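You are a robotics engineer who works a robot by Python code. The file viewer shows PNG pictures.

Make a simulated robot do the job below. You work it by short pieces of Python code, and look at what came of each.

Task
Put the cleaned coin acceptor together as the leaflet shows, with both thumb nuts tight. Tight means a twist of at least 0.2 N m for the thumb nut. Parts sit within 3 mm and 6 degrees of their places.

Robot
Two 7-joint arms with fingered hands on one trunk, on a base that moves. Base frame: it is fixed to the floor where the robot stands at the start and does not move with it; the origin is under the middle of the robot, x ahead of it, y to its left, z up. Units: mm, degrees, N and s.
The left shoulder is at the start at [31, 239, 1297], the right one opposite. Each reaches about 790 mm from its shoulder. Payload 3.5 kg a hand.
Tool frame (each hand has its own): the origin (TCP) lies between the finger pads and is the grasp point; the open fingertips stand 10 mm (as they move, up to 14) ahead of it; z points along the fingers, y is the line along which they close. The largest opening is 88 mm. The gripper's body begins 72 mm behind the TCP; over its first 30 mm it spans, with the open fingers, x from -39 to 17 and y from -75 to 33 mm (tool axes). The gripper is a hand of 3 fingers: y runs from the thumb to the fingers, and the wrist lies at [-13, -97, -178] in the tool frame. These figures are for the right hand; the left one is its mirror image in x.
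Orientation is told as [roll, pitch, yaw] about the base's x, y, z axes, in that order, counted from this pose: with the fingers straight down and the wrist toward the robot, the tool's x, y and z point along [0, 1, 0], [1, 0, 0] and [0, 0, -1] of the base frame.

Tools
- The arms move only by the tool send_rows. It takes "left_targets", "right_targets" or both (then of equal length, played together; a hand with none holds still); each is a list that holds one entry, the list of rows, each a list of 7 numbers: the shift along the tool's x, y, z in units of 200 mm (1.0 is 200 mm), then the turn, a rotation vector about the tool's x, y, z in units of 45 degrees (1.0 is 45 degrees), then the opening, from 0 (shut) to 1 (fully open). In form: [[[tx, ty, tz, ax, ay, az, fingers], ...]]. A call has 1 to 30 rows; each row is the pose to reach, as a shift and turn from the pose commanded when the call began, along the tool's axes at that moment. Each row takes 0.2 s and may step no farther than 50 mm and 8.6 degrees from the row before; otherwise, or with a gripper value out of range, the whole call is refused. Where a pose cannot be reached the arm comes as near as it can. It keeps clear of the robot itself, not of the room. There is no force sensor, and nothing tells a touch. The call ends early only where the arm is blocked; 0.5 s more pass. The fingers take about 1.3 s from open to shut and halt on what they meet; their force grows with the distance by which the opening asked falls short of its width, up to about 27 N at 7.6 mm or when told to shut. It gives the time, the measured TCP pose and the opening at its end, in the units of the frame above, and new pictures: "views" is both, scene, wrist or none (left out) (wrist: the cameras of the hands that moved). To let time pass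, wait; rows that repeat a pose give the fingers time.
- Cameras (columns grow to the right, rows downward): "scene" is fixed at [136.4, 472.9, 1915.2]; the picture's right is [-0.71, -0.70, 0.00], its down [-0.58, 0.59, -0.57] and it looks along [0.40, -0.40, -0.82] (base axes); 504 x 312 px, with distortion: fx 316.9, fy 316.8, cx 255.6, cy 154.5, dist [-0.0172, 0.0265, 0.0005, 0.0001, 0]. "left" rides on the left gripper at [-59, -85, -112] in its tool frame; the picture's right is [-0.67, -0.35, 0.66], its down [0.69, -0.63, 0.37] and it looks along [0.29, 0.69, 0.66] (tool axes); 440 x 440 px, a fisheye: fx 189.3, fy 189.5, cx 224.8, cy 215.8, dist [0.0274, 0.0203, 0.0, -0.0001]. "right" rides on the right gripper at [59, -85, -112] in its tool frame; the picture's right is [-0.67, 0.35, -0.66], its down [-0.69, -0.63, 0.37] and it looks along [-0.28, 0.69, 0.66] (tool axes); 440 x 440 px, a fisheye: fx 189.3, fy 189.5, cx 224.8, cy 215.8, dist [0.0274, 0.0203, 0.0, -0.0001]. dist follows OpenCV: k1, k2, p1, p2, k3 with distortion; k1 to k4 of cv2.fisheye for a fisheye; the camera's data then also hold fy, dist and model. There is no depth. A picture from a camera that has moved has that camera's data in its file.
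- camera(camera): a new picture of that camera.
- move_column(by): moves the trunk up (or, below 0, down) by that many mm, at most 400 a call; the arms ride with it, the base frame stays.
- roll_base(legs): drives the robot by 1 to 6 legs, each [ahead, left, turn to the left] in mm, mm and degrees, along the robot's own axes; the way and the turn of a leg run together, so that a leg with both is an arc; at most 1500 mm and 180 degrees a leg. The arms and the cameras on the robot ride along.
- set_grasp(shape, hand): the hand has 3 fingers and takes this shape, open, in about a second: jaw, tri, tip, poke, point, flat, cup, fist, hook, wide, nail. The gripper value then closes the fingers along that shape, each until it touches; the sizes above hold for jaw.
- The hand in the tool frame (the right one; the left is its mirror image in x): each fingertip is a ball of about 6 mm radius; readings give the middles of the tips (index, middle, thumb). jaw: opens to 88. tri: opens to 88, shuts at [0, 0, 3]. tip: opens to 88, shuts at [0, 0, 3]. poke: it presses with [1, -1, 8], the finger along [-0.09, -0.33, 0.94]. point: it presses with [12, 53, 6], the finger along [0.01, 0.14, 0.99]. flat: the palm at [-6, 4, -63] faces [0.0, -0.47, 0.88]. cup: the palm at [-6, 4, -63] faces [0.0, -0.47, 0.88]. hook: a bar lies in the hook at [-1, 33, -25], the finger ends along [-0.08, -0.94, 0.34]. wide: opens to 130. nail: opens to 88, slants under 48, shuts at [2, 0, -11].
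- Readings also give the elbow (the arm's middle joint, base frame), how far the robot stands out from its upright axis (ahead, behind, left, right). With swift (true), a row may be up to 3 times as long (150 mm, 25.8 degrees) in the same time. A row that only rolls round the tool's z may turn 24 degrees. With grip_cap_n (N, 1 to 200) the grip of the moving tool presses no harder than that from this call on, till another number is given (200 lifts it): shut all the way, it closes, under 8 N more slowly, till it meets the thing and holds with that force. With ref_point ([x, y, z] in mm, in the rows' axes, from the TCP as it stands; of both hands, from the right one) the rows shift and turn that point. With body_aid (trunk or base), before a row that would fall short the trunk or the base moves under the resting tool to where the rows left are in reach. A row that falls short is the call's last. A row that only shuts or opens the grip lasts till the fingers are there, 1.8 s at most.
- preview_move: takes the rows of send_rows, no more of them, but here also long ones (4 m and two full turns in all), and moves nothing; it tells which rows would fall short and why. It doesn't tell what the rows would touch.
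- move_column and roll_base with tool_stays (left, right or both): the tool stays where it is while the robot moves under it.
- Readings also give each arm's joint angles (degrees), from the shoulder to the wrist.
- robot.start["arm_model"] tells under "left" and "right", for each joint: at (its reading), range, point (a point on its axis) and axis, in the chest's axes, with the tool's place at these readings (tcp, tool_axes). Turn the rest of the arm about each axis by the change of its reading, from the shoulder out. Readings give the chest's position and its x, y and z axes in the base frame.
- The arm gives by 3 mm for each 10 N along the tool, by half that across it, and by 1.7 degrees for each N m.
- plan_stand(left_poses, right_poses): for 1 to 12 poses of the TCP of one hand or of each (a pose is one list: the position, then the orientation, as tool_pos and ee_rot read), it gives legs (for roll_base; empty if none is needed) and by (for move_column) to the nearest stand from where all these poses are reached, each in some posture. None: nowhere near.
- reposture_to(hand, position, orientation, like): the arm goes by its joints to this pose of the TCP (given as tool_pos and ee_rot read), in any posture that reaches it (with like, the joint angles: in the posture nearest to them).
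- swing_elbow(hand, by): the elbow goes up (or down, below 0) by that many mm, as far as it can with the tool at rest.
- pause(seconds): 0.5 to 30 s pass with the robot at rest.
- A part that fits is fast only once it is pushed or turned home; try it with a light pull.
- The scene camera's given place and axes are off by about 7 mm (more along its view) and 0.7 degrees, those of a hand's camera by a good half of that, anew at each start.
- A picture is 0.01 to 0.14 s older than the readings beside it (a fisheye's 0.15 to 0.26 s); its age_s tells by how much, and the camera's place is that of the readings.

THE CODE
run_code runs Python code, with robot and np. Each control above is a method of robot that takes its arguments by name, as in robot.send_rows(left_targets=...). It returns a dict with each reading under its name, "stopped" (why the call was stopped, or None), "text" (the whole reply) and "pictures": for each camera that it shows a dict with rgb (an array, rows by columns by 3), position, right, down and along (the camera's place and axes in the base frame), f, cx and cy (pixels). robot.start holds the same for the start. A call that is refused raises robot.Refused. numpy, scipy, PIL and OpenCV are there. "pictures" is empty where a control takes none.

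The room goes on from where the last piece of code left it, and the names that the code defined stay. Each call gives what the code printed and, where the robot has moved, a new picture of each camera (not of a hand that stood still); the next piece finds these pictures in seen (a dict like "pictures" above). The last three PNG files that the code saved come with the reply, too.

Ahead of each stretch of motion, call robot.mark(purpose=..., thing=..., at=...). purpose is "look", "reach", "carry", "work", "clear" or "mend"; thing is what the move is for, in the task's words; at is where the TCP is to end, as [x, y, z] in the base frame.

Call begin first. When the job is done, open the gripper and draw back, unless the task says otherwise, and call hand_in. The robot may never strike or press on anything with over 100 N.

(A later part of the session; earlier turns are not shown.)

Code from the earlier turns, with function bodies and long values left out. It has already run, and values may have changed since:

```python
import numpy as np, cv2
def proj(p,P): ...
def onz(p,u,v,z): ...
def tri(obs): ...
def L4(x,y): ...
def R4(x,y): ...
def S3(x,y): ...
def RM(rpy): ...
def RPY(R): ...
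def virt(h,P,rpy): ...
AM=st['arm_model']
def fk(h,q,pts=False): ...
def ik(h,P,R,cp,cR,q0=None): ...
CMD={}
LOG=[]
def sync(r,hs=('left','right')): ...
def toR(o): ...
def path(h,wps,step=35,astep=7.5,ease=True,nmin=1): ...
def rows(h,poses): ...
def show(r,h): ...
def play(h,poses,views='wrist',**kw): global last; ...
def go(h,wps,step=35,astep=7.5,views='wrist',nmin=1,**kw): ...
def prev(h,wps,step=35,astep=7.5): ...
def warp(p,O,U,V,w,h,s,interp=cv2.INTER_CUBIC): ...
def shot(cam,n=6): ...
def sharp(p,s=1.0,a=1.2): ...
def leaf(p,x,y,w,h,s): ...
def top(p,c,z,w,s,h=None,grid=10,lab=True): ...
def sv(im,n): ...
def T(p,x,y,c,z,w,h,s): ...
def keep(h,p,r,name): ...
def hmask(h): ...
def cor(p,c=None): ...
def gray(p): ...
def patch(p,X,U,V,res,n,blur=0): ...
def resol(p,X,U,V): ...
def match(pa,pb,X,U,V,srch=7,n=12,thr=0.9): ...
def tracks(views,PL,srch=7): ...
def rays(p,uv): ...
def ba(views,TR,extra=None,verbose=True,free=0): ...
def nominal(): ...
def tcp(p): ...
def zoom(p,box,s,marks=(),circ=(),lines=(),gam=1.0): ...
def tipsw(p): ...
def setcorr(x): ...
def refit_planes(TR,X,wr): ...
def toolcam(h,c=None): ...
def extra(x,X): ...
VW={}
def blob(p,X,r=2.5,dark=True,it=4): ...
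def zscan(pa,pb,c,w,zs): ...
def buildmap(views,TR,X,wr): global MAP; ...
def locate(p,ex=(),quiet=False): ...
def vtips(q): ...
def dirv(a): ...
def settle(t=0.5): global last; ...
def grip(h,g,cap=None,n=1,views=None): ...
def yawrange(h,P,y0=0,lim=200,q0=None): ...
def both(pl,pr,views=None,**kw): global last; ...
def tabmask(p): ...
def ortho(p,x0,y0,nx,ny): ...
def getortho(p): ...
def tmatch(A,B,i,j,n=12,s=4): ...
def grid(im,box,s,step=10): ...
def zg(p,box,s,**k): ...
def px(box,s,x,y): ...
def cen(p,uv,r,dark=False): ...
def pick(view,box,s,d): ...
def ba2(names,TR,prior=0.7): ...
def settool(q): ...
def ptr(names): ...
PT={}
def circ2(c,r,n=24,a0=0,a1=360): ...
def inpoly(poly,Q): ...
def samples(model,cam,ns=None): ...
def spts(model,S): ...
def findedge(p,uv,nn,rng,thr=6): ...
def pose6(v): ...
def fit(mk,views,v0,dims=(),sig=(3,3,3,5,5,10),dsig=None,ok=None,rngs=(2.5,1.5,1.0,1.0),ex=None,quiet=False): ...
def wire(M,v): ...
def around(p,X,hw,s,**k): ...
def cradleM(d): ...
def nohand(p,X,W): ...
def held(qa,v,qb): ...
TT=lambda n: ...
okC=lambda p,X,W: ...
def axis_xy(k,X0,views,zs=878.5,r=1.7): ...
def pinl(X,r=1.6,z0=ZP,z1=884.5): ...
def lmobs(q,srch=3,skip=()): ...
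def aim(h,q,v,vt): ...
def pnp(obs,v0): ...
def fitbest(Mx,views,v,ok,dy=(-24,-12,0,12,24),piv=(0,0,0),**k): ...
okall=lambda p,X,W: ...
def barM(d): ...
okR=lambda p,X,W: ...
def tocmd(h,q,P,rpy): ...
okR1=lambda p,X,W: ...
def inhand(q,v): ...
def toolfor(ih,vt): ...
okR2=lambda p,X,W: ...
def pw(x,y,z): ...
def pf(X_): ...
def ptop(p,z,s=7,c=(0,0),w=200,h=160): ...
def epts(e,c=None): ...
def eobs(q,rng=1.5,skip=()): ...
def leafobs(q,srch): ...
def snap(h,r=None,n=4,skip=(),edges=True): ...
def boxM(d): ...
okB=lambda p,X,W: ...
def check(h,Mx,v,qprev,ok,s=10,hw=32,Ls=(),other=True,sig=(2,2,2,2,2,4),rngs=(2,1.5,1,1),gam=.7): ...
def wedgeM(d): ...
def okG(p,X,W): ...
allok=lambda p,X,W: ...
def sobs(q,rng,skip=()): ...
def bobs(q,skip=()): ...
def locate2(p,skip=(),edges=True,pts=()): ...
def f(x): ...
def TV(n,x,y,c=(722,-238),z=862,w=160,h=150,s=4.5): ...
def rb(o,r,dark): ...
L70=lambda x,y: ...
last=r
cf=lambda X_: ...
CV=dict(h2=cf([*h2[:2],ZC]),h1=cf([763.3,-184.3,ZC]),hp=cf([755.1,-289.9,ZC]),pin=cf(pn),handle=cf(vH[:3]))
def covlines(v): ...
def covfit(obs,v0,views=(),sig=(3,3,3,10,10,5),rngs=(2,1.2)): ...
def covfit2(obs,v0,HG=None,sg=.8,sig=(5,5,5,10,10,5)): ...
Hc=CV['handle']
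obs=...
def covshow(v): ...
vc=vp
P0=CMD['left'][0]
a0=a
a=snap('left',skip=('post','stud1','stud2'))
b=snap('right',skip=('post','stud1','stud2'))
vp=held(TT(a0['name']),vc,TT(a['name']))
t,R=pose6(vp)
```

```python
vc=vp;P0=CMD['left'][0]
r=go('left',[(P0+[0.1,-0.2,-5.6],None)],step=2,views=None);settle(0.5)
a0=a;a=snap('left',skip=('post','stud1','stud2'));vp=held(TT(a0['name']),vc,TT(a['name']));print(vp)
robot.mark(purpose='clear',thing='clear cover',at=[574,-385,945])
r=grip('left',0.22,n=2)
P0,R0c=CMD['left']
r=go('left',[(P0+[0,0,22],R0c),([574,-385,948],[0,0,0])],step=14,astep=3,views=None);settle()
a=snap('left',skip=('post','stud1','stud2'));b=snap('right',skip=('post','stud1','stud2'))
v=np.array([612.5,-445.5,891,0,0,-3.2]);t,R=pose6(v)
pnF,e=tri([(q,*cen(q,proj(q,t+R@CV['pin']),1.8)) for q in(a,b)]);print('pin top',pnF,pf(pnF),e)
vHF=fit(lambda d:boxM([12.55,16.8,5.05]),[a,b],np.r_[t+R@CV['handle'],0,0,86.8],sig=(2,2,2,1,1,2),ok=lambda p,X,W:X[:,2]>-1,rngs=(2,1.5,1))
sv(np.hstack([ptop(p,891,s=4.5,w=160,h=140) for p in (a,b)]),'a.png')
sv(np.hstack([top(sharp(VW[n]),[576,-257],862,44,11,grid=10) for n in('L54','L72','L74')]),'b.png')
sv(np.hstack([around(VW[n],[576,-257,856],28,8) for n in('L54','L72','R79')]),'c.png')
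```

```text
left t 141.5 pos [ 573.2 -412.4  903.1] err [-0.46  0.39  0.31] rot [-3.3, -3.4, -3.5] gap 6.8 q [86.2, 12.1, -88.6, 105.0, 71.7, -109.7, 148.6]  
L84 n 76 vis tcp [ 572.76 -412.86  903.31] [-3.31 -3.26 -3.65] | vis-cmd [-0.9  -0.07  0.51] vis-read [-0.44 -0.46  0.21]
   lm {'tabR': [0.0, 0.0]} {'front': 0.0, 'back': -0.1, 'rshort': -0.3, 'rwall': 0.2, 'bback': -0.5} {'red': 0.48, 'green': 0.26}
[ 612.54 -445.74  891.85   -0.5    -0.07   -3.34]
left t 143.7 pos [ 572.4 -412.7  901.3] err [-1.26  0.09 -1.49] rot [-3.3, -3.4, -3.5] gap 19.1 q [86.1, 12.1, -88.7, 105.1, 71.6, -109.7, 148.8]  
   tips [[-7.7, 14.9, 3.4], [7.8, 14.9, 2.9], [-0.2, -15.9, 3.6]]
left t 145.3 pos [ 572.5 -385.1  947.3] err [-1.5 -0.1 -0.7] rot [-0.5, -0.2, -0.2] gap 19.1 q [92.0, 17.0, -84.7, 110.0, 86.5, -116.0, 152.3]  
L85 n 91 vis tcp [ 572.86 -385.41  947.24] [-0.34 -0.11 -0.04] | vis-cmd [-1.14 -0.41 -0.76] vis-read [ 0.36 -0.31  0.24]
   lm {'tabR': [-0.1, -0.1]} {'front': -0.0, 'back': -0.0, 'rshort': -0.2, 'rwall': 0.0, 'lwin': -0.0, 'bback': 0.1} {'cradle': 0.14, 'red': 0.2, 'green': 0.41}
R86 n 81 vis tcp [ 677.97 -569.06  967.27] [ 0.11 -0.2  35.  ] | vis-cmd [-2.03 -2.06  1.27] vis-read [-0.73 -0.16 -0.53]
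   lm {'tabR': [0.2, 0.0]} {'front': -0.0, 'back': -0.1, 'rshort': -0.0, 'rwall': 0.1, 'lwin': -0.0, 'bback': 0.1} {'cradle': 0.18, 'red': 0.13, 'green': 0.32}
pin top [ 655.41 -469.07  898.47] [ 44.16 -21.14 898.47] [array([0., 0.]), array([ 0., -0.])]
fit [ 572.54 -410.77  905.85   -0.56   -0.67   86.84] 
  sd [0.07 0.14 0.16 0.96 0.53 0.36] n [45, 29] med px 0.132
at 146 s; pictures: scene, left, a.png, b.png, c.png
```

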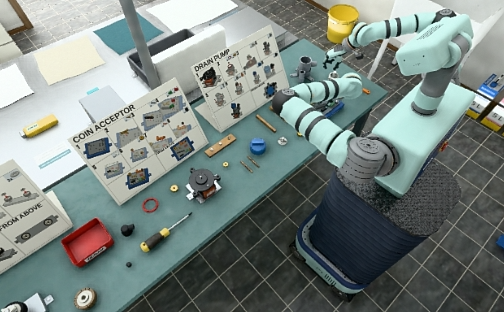

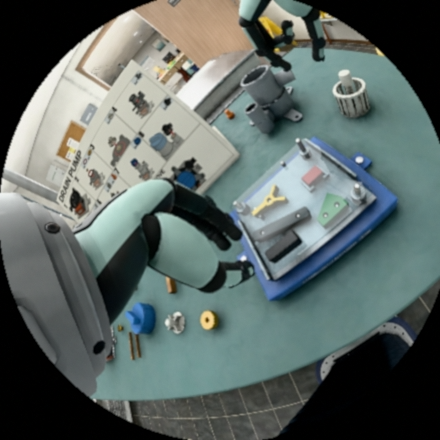

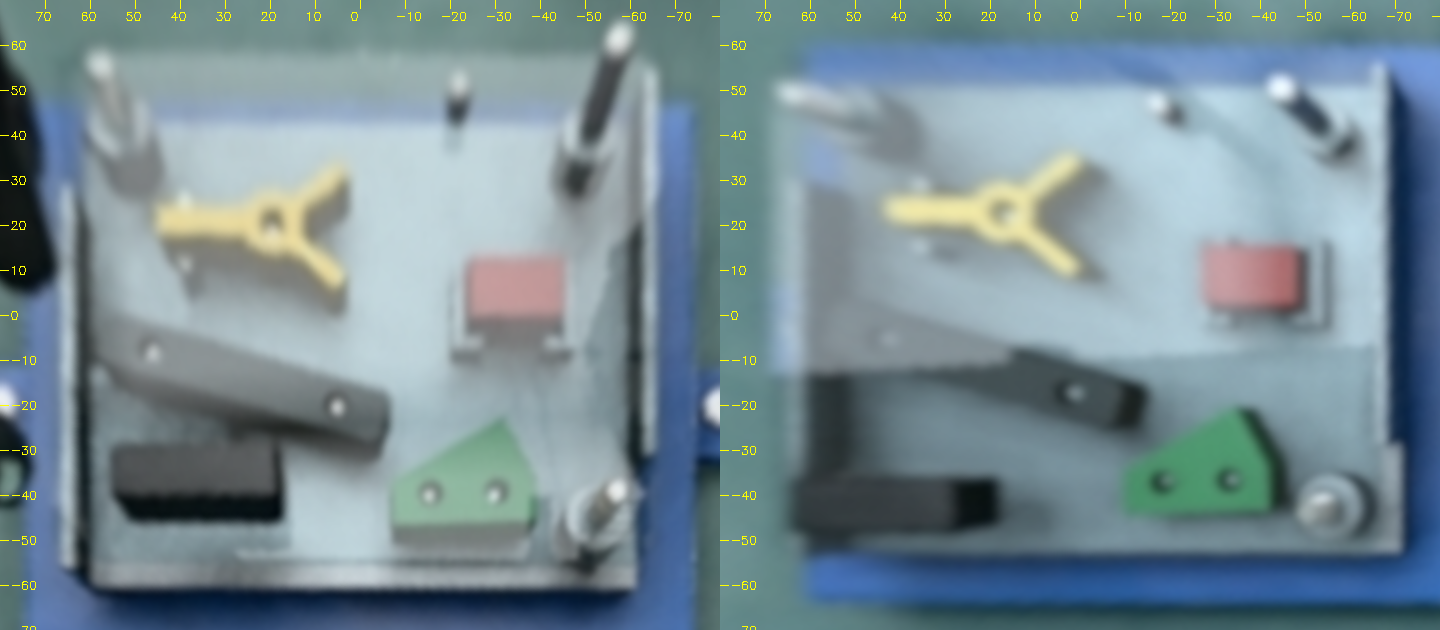

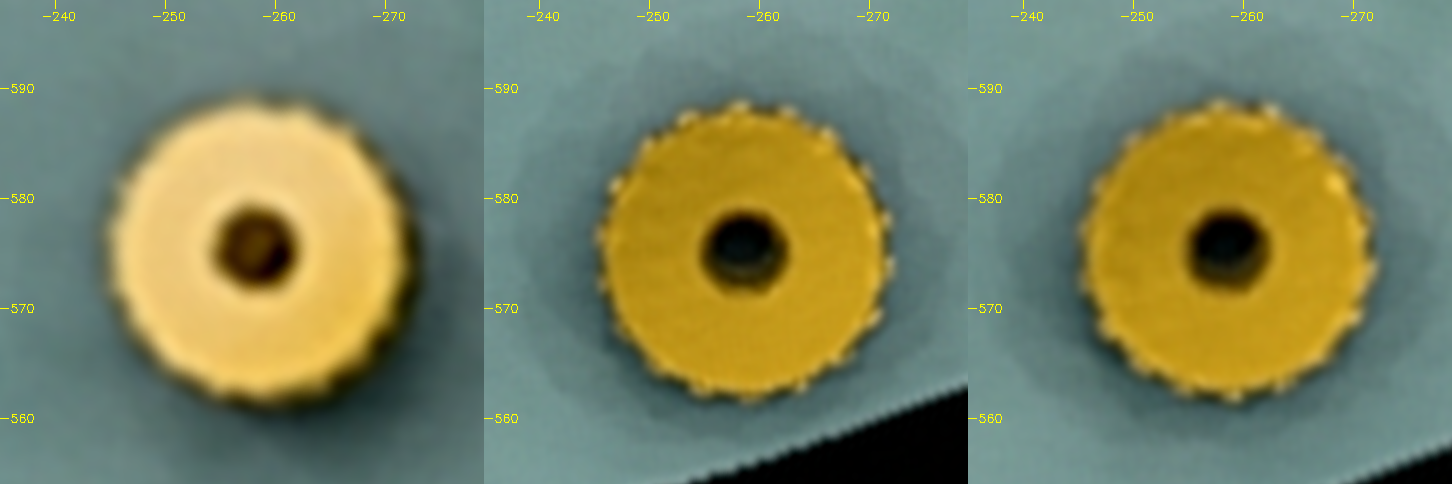

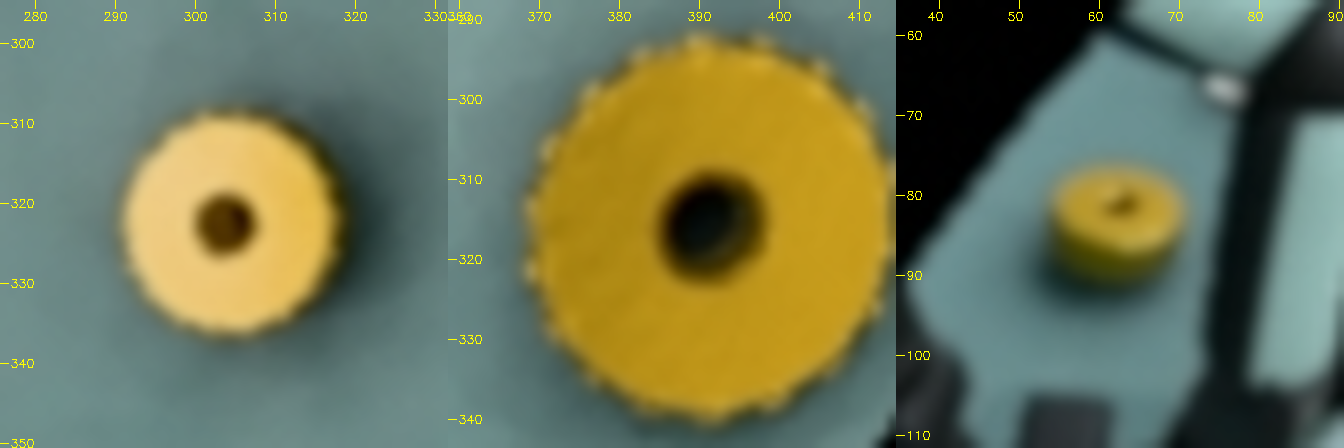

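```python
a=VW['L85'];b=VW['R86']
sv(np.hstack([cv2.resize(a['rgb'],None,fx=2,fy=2,interpolation=cv2.INTER_CUBIC),cv2.resize(b['rgb'],None,fx=2,fy=2,interpolation=cv2.INTER_CUBIC)]),'a.png')
NA=np.array([575.2,-258.3,862.])
for k,p in VW.items():
    try:
        uv=proj(p,NA);d=np.linalg.norm(p['position']-NA)
        if 10<uv[0]<430 and 10<uv[1]<430 and d<330: print(k,uv.round(),round(d),p['position'].round())
    except Exception as e: pass
sv(np.hstack([around(VW[k],NA,24,9) for k in ['L54','L72','L74','R79']]),'b.png')
```

```text
L11 [188. 365.] 280 [ 563. -480. 1034.]
L13 [160. 370.] 254 [ 546. -468. 1003.]
L15 [152. 357.] 260 [ 551. -475. 1003.]
L17 [152. 357.] 259 [ 551. -475. 1003.]
L19 [148. 357.] 257 [ 551. -475.  998.]
L21 [148. 372.] 245 [ 544. -462.  996.]
L23 [148. 372.] 245 [ 545. -462.  996.]
L25 [148. 373.] 246 [ 546. -462.  996.]
L27 [207. 365.] 284 [ 552. -466. 1054.]
L32 [192. 383.] 251 [ 506. -448. 1011.]
L34 [184. 387.] 246 [ 507. -443. 1008.]
L36 [180. 388.] 242 [ 507. -443. 1003.]
L38 [177. 388.] 239 [ 507. -443.  998.]
L40 [215. 357.] 265 [ 515. -435. 1050.]
L44 [152. 381.] 314 [ 533. -534. 1006.]
L46 [153. 382.] 310 [ 534. -530. 1006.]
L48 [149. 371.] 319 [ 540. -541. 1005.]
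L50 [147. 371.] 316 [ 540. -540. 1001.]
L52 [146. 371.] 315 [ 540. -540.  998.]
L54 [304. 323.] 197 [ 541. -312. 1049.]
L57 [304. 322.] 200 [ 541. -312. 1051.]
L59 [303. 322.] 200 [ 541. -313. 1052.]
R60 [295. 363.] 302 [ 664. -509. 1005.]
L61 [304. 323.] 198 [ 541. -312. 1049.]
R62 [299. 372.] 292 [ 672. -498.  999.]
L63 [304. 322.] 198 [ 541. -312. 1049.]
R64 [303. 372.] 289 [ 672. -498.  992.]
L65 [304. 322.] 198 [ 541. -312. 1050.]
R66 [303. 371.] 288 [ 673. -496.  991.]
L67 [304. 322.] 198 [ 541. -312. 1049.]
L68 [304. 323.] 198 [ 541. -313. 1049.]
L70 [389. 388.] 160 [ 633. -283. 1009.]
L72 [391. 316.] 128 [ 593. -256.  988.]
L74 [388. 314.] 146 [ 593. -256. 1007.]
L76 [187. 330.] 289 [ 486. -468. 1040.]
L78 [179. 336.] 277 [ 483. -456. 1033.]
L80 [174. 336.] 273 [ 483. -457. 1025.]
L82 [169. 336.] 267 [ 483. -456. 1017.]
L84 [166. 336.] 265 [ 483. -456. 1012.]
L85 [207. 319.] 280 [ 492. -440. 1058.]
at 146 s; pictures: a.png, b.png
```

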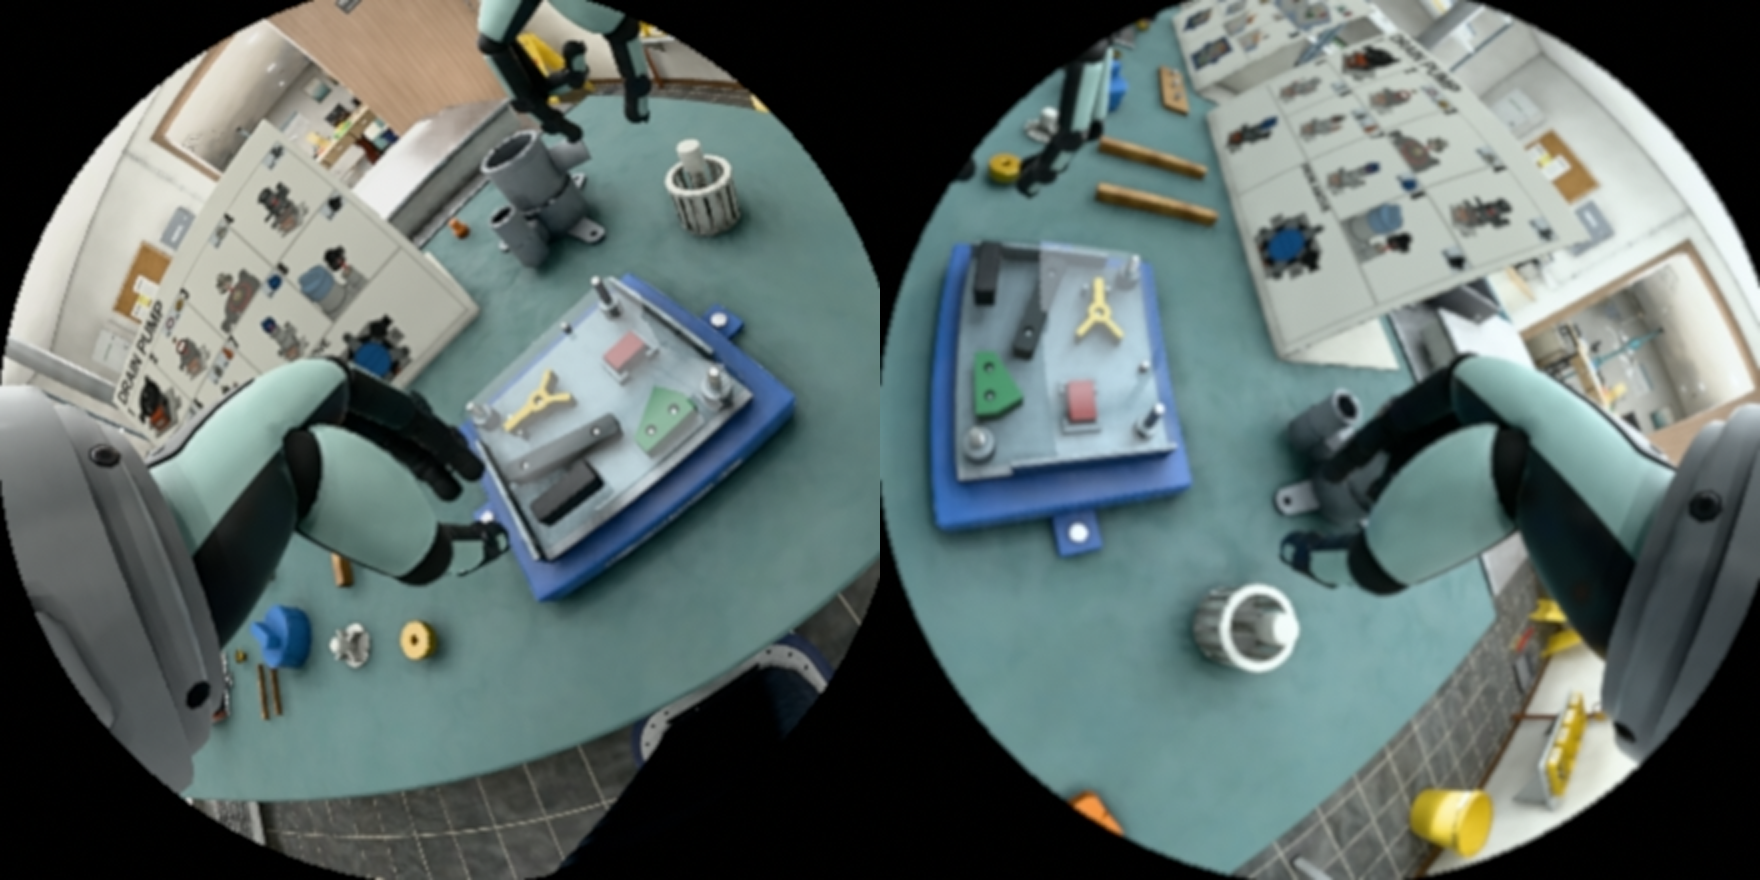

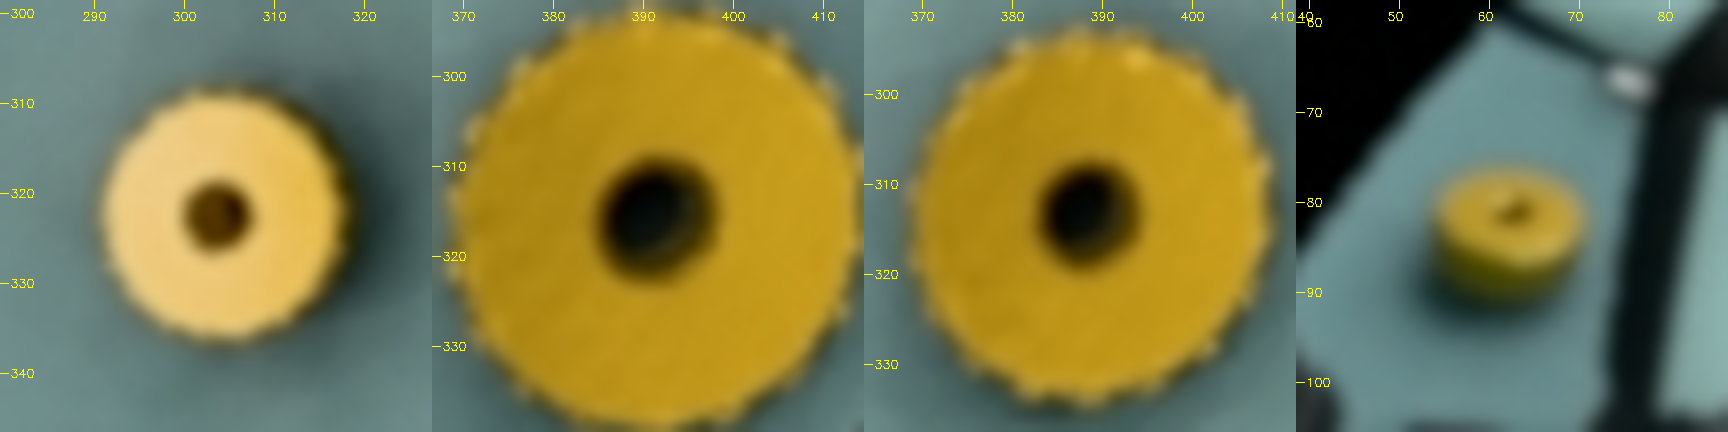

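```python
def nutM(d): return dict(out=circ2((0,0),d[1],36),H=d[0],holes=[(0,0,d[2])])
def relocal(k): return VW[k]
vs=[VW[k] for k in ['L54','L72','L74','R79','L85','L84','L76','R77','R81','R83']]
vA=fit(nutM,vs,[575.2,-258.3,862,0,0,0],dims=[12,13,3.5],sig=(3,3,3,.01,.01,.01),dsig=[3,2,1])
sv(np.vstack([np.hstack([around(p,vA[:3],22,8,lines=wire(nutM(vA[6:]),vA)) for p in vs[i:i+5]]) for i in (0,5)]),'b.png')
sv(np.hstack([around(VW[k],np.array([566.18,-497.1,895]),20,11,gam=.8) for k in ['L85','R86']]+[around(VW[k],np.array([660.96,-393.96,895]),20,11,gam=.8) for k in ['L85','R86']]),'c.png')
```

```text
fit [ 575.08 -258.49  862.32    0.     -0.      0.     14.37   12.97    3.55] 
  sd [0.03 0.04 0.06 0.01 0.01 0.01 0.14 0.03 0.05] n [53, 45, 46, 62, 61, 60, 61, 62, 62, 57] med px 0.213
at 146 s; pictures: b.png, c.png
```

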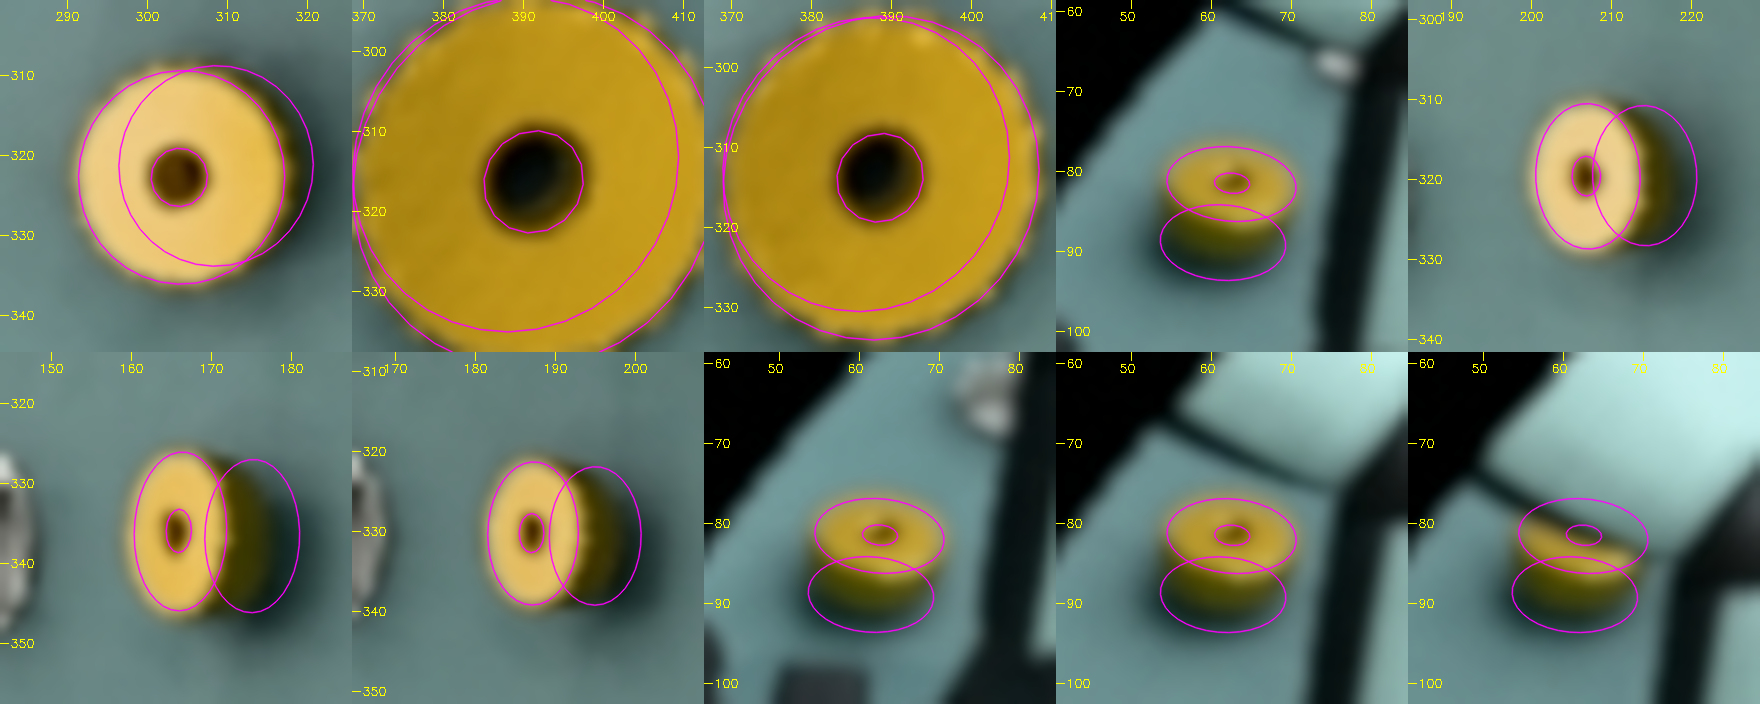

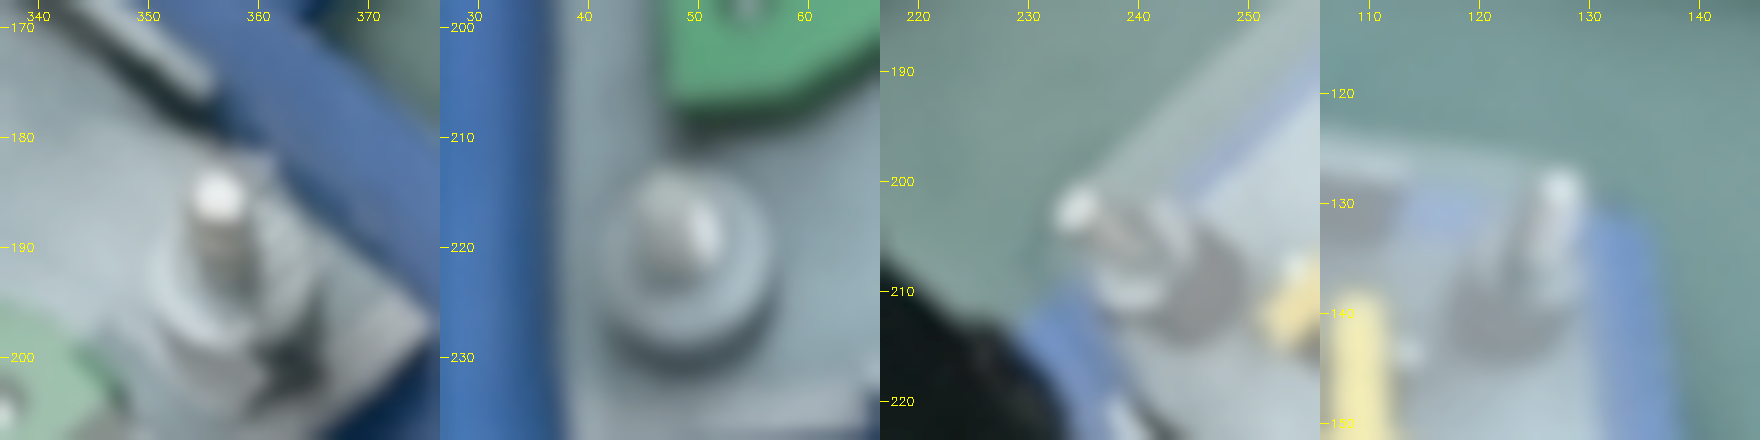

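```python
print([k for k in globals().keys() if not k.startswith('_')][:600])
sv(np.hstack([cv2.resize(VW[k]['rgb'],None,fx=2,fy=2,interpolation=cv2.INTER_CUBIC) for k in ['L1','L2']]),'a.png')
sv(np.hstack([cv2.resize(VW[k]['rgb'],None,fx=2,fy=2,interpolation=cv2.INTER_CUBIC) for k in ['L3','L30']]),'b.png')
import os;print(os.listdir('.'))
```

```text
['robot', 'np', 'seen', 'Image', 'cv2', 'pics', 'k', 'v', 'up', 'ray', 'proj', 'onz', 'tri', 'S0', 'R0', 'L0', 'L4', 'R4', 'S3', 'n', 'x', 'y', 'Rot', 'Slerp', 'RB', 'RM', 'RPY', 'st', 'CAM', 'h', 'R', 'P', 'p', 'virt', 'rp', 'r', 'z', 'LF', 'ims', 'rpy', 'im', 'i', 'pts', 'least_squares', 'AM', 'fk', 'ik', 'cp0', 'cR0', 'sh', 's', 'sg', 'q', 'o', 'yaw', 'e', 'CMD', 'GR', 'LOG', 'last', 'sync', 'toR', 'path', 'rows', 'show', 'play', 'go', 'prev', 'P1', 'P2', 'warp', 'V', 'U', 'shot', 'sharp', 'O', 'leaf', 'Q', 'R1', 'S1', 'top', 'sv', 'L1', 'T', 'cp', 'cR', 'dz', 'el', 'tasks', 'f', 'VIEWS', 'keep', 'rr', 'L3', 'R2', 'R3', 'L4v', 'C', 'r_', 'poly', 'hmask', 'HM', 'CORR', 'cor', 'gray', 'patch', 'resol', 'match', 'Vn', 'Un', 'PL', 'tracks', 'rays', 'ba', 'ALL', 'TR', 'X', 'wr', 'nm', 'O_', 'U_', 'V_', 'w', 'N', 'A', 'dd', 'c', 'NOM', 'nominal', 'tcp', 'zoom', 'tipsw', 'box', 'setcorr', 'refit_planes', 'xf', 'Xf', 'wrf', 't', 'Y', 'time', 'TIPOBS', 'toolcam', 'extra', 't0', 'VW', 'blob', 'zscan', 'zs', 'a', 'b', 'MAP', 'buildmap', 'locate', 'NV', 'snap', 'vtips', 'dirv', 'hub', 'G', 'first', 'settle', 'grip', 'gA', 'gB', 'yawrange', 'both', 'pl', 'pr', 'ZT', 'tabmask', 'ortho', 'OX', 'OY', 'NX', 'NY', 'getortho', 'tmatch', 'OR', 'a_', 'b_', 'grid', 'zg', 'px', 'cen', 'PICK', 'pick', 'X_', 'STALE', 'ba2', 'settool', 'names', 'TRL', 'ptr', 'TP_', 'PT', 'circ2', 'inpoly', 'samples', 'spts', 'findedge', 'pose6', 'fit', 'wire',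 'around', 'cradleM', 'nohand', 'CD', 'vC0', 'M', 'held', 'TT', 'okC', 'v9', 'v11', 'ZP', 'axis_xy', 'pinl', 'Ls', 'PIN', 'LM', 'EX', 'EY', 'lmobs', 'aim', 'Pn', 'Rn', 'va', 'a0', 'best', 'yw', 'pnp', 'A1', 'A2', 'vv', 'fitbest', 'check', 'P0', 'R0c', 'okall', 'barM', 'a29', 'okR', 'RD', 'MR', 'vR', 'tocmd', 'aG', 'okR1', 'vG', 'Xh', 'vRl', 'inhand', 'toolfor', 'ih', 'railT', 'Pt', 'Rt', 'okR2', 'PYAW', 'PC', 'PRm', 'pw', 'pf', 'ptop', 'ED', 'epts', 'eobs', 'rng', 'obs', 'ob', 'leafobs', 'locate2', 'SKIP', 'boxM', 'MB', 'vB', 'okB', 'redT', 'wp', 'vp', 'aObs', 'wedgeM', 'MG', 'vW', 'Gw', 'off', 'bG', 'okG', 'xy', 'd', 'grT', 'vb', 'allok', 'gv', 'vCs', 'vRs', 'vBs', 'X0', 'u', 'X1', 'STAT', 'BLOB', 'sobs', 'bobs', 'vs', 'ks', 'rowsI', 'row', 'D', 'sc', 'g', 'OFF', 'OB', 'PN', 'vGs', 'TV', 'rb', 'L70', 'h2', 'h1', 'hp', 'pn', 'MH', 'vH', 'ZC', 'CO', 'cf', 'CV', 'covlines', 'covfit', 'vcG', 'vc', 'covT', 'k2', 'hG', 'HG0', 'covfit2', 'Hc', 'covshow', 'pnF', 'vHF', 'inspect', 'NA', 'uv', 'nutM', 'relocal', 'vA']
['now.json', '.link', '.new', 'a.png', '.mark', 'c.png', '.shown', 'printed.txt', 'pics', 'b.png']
at 146 s; pictures: a.png, b.png
```

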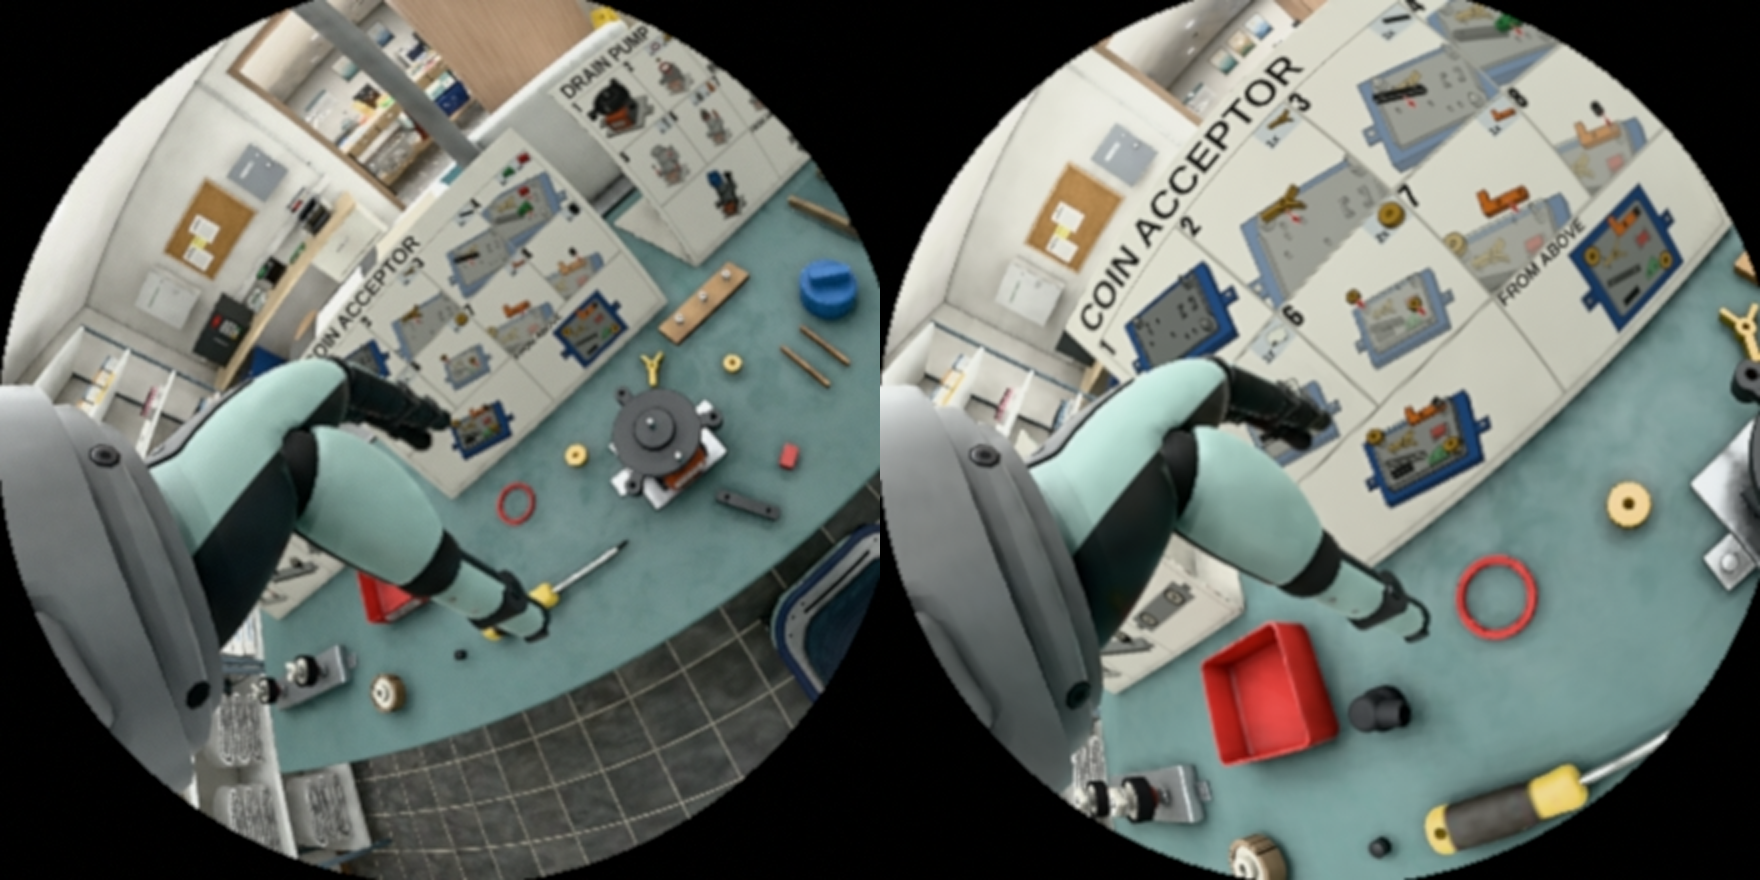

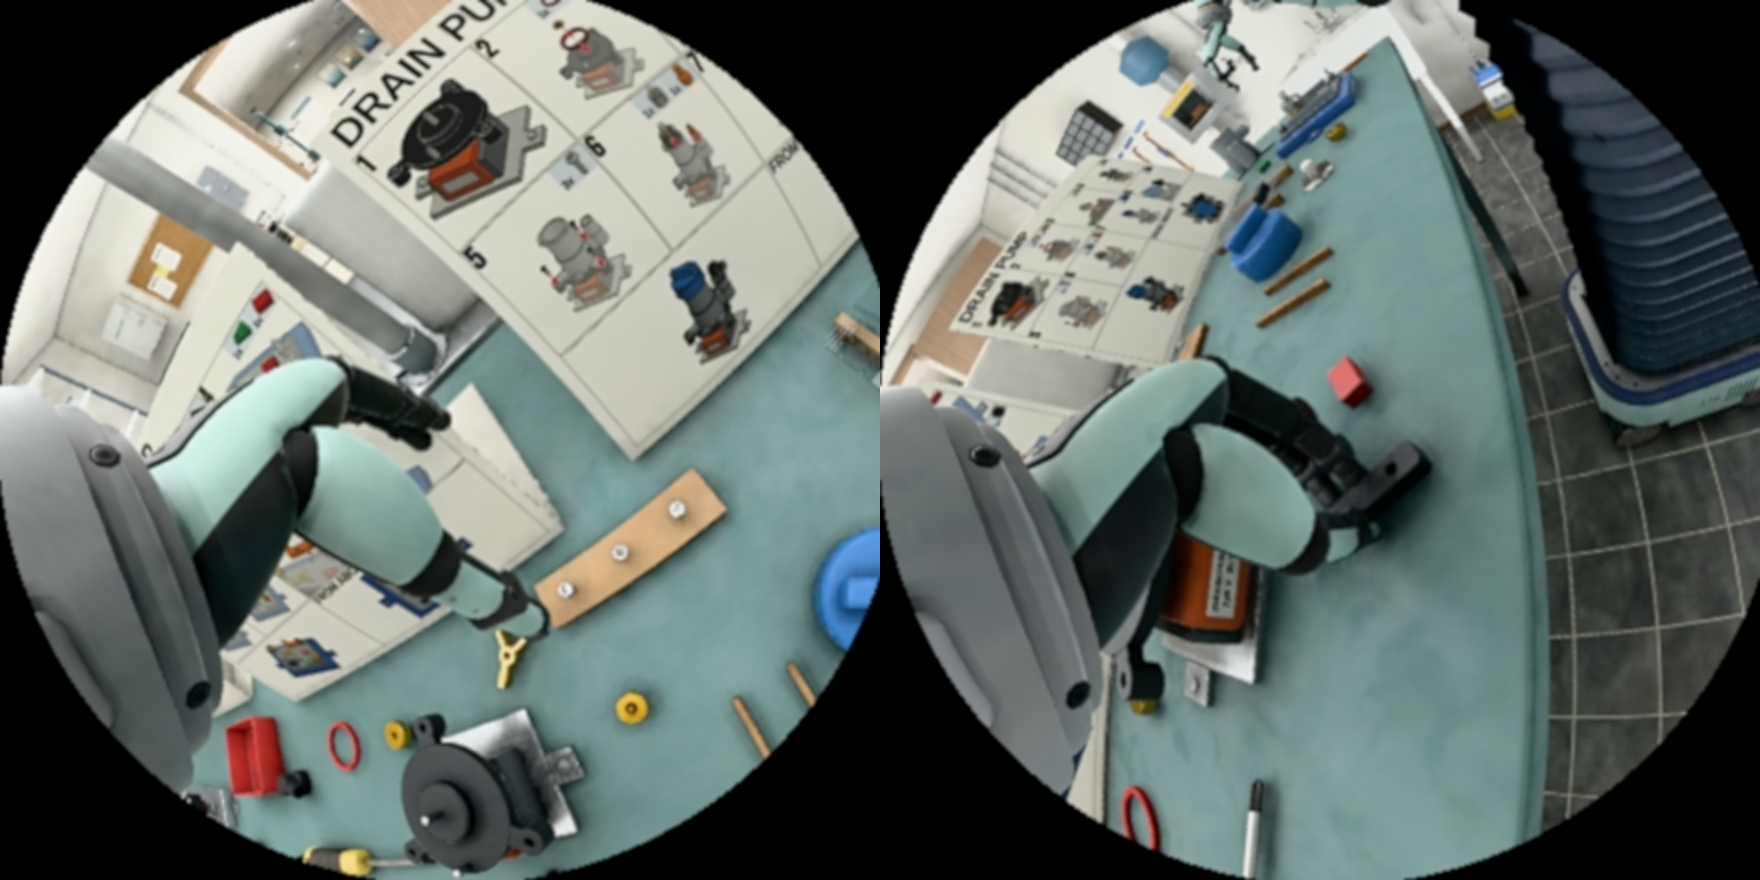

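```python
print(last['left_fingertips'],last['left_finger_gap'],last['right_fingertips'])
for h,c,r in LOG[-14:]: print(h,np.round(r[h+'_finger_gap'],1),np.round(r[h+'_fingertips'],1).tolist())
cp=np.array(last['chest position']);cR=np.array(last['chest axes']).T
print(cp,cR)
for h in ['left','right']:
    print(h,[ (j['range']) for j in AM[h]['joints']] if 'joints' in AM[h] else AM[h].keys())
S1=np.array([660.96,-393.96,899.9]);S2=np.array([566.18,-497.1,900.05]);SP=np.array([653.04,-500.06,907.5])
for S in (S1,S2):
    print(yawrange('left',S+[0,0,8],lim=260),yawrange('right',S+[0,0,8],y0=30,lim=260))
```

```text
[[-7.7, 14.9, 3.4], [6.9, 15.1, 2.7], [-0.3, -16.1, 1.6]] 19.1 [[-0.5, 19.1, 3.0], [-6.2, -4.3, -39.2], [0.0, -20.1, 1.5]]
right 28.2 [[-0.5, 19.1, 3.0], [-6.2, -4.3, -39.2], [0.0, -20.1, 1.5]]
right 28.2 [[-0.5, 19.1, 3.0], [-6.2, -4.3, -39.2], [0.0, -20.1, 1.5]]
left 119.3 [[-5.0, 63.8, -6.7], [9.2, 64.7, -7.6], [0.0, -65.1, -7.7]]
left 29.0 [[-7.3, 17.4, 2.4], [7.4, 20.3, 2.3], [0.4, -21.3, 2.1]]
left 25.1 [[-7.3, 17.4, 2.4], [6.9, 17.6, 2.9], [-0.4, -18.8, 1.9]]
left 7.3 [[-8.0, 8.1, 3.6], [7.1, 9.1, 2.3], [0.0, -9.7, 1.7]]
left 7.3 [[-8.0, 8.1, 3.6], [6.6, 8.6, 2.4], [-0.7, -10.4, 2.1]]
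left 6.9 [[-8.1, 8.4, 2.8], [6.6, 8.6, 2.4], [-0.7, -10.4, 2.1]]
left 6.9 [[-8.1, 8.4, 2.8], [6.6, 8.6, 2.4], [-0.7, -10.4, 2.1]]
left 6.9 [[-8.1, 8.4, 2.8], [6.6, 8.6, 2.4], [-0.7, -10.4, 2.1]]
left 6.8 [[-7.9, 7.2, 2.9], [5.6, 7.8, 3.1], [-0.7, -10.4, 2.1]]
left 6.8 [[-6.7, 8.1, 3.5], [5.6, 7.8, 3.1], [-0.3, -9.5, 2.1]]
left 19.1 [[-7.7, 14.9, 3.4], [7.8, 14.9, 2.9], [-0.2, -15.9, 3.6]]
left 19.1 [[-7.7, 14.9, 3.4], [6.9, 15.1, 2.7], [-0.3, -16.1, 1.6]]
[ 192.6 -301.4 1189.1] [[ 1.   0.   0.1]
 [-0.   1.  -0. ]
 [-0.1  0.   1. ]]
left dict_keys(['at', 'range', 'point', 'axis', 'slides', 'tcp', 'tool_axes'])
right dict_keys(['at', 'range', 'point', 'axis', 'slides', 'tcp', 'tool_axes'])
[-150, -140, -130, -120, -110, -100, -90, -80, -70, -60, -50, -40, -30, -20, -10, 0, 10, 20, 30, 40, 50, 60, 70] [-70, -60, -30, -20, -10, 0, 10, 20, 30, 40, 50, 60, 70, 80, 90, 100, 110, 120, 130, 140, 150, 160, 170, 180, 190, 200, 210, 220, 230, 240, 250]
[-160, -150, -140, -130, -120, -110, -100, -90, -80, -70, -60, -50, -40, -30, -20, -10, 0, 10, 20, 30, 40] [-80, -70, -30, -20, -10, 0, 10, 20, 30, 40, 50, 60, 70, 80, 90, 100, 110, 120, 130, 140, 150, 160, 170, 180, 190, 200, 210, 220, 230, 240, 250]
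at 146 s; pictures: none, as the robot has not moved
```

```python
robot.mark(purpose='reach',thing='thumb nut',at=[576,-258,863])
r=go('left',[((576,-290,925),[0,0,0],0.45),((576,-258.5,884),[0,0,0],0.48)],views=None)
settle(0.6)
a=snap('left');b=snap('right')
print(last['left_fingertips'],last['left_finger_gap'],last['left_joint angles'])
MN=nutM([8.8,13.1,3.55])
vA2=fit(lambda d:MN,[a],vA[:6],sig=(3,3,.01,.01,.01,.01))
print(vtips(a))
sv(np.hstack([cv2.resize(a['rgb'],None,fx=2,fy=2,interpolation=cv2.INTER_CUBIC),cv2.resize(b['rgb'],None,fx=2,fy=2,interpolation=cv2.INTER_CUBIC)]),'a.png')
sv(np.hstack([around(p,vA[:3]+[0,0,8],44,9,lines=wire(MN,vA2),circ=[(t,6) for t in vtips(a)]) for p in (a,b)]),'b.png')
```

```text
left t 147.4 pos [ 576.  -256.6  882.1] err [ 0.   1.9 -1.9] rot [-0.1, 0.0, 0.0] gap 40.5 q [78.6, 37.5, -91.9, 125.6, 67.3, -108.2, 146.4]  
L87 n 156 vis tcp [ 575.39 -257.85  882.48] [-0.01  0.11 -0.2 ] | vis-cmd [-0.61  0.65 -1.52] vis-read [-0.71 -0.85  0.18]
   lm {'tabL': [0.1, 0.2]} {'front': 0.0, 'back': 0.1, 'bback': -0.1} {'cradle': 0.2}
R88 n 81 vis tcp [ 677.97 -568.95  967.32] [ 0.11 -0.18 35.  ] | vis-cmd [-2.03 -1.95  1.32] vis-read [-0.83 -0.15 -0.48]
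   lm {'post': [0.6, -0.2], 'tabR': [0.2, -0.0], 'stud1': [0.1, 0.2]} {'front': 0.0, 'back': -0.0, 'rshort': -0.1, 'rwall': 0.1, 'lwin': -0.1, 'bback': 0.2} {'cradle': 0.23, 'red': 0.13, 'green': 0.31}
[[-6.6, 27.3, 2.6], [7.6, 26.0, 3.1], [0.4, -27.5, 3.3]] 41.5 [78.7, 37.5, -91.9, 125.5, 67.4, -108.3, 146.5]
fit [ 575.14 -258.23  862.32    0.     -0.      0.  ] 
  sd [0.07 0.06 0.01 0.01 0.01 0.01] n [58] med px 0.10200000000000001
[array([ 602.66, -264.55,  879.83]), array([ 601.41, -250.34,  879.33]), array([ 547.89, -257.36,  879.23])]
at 148 s; pictures: scene, left, a.png, b.png
```

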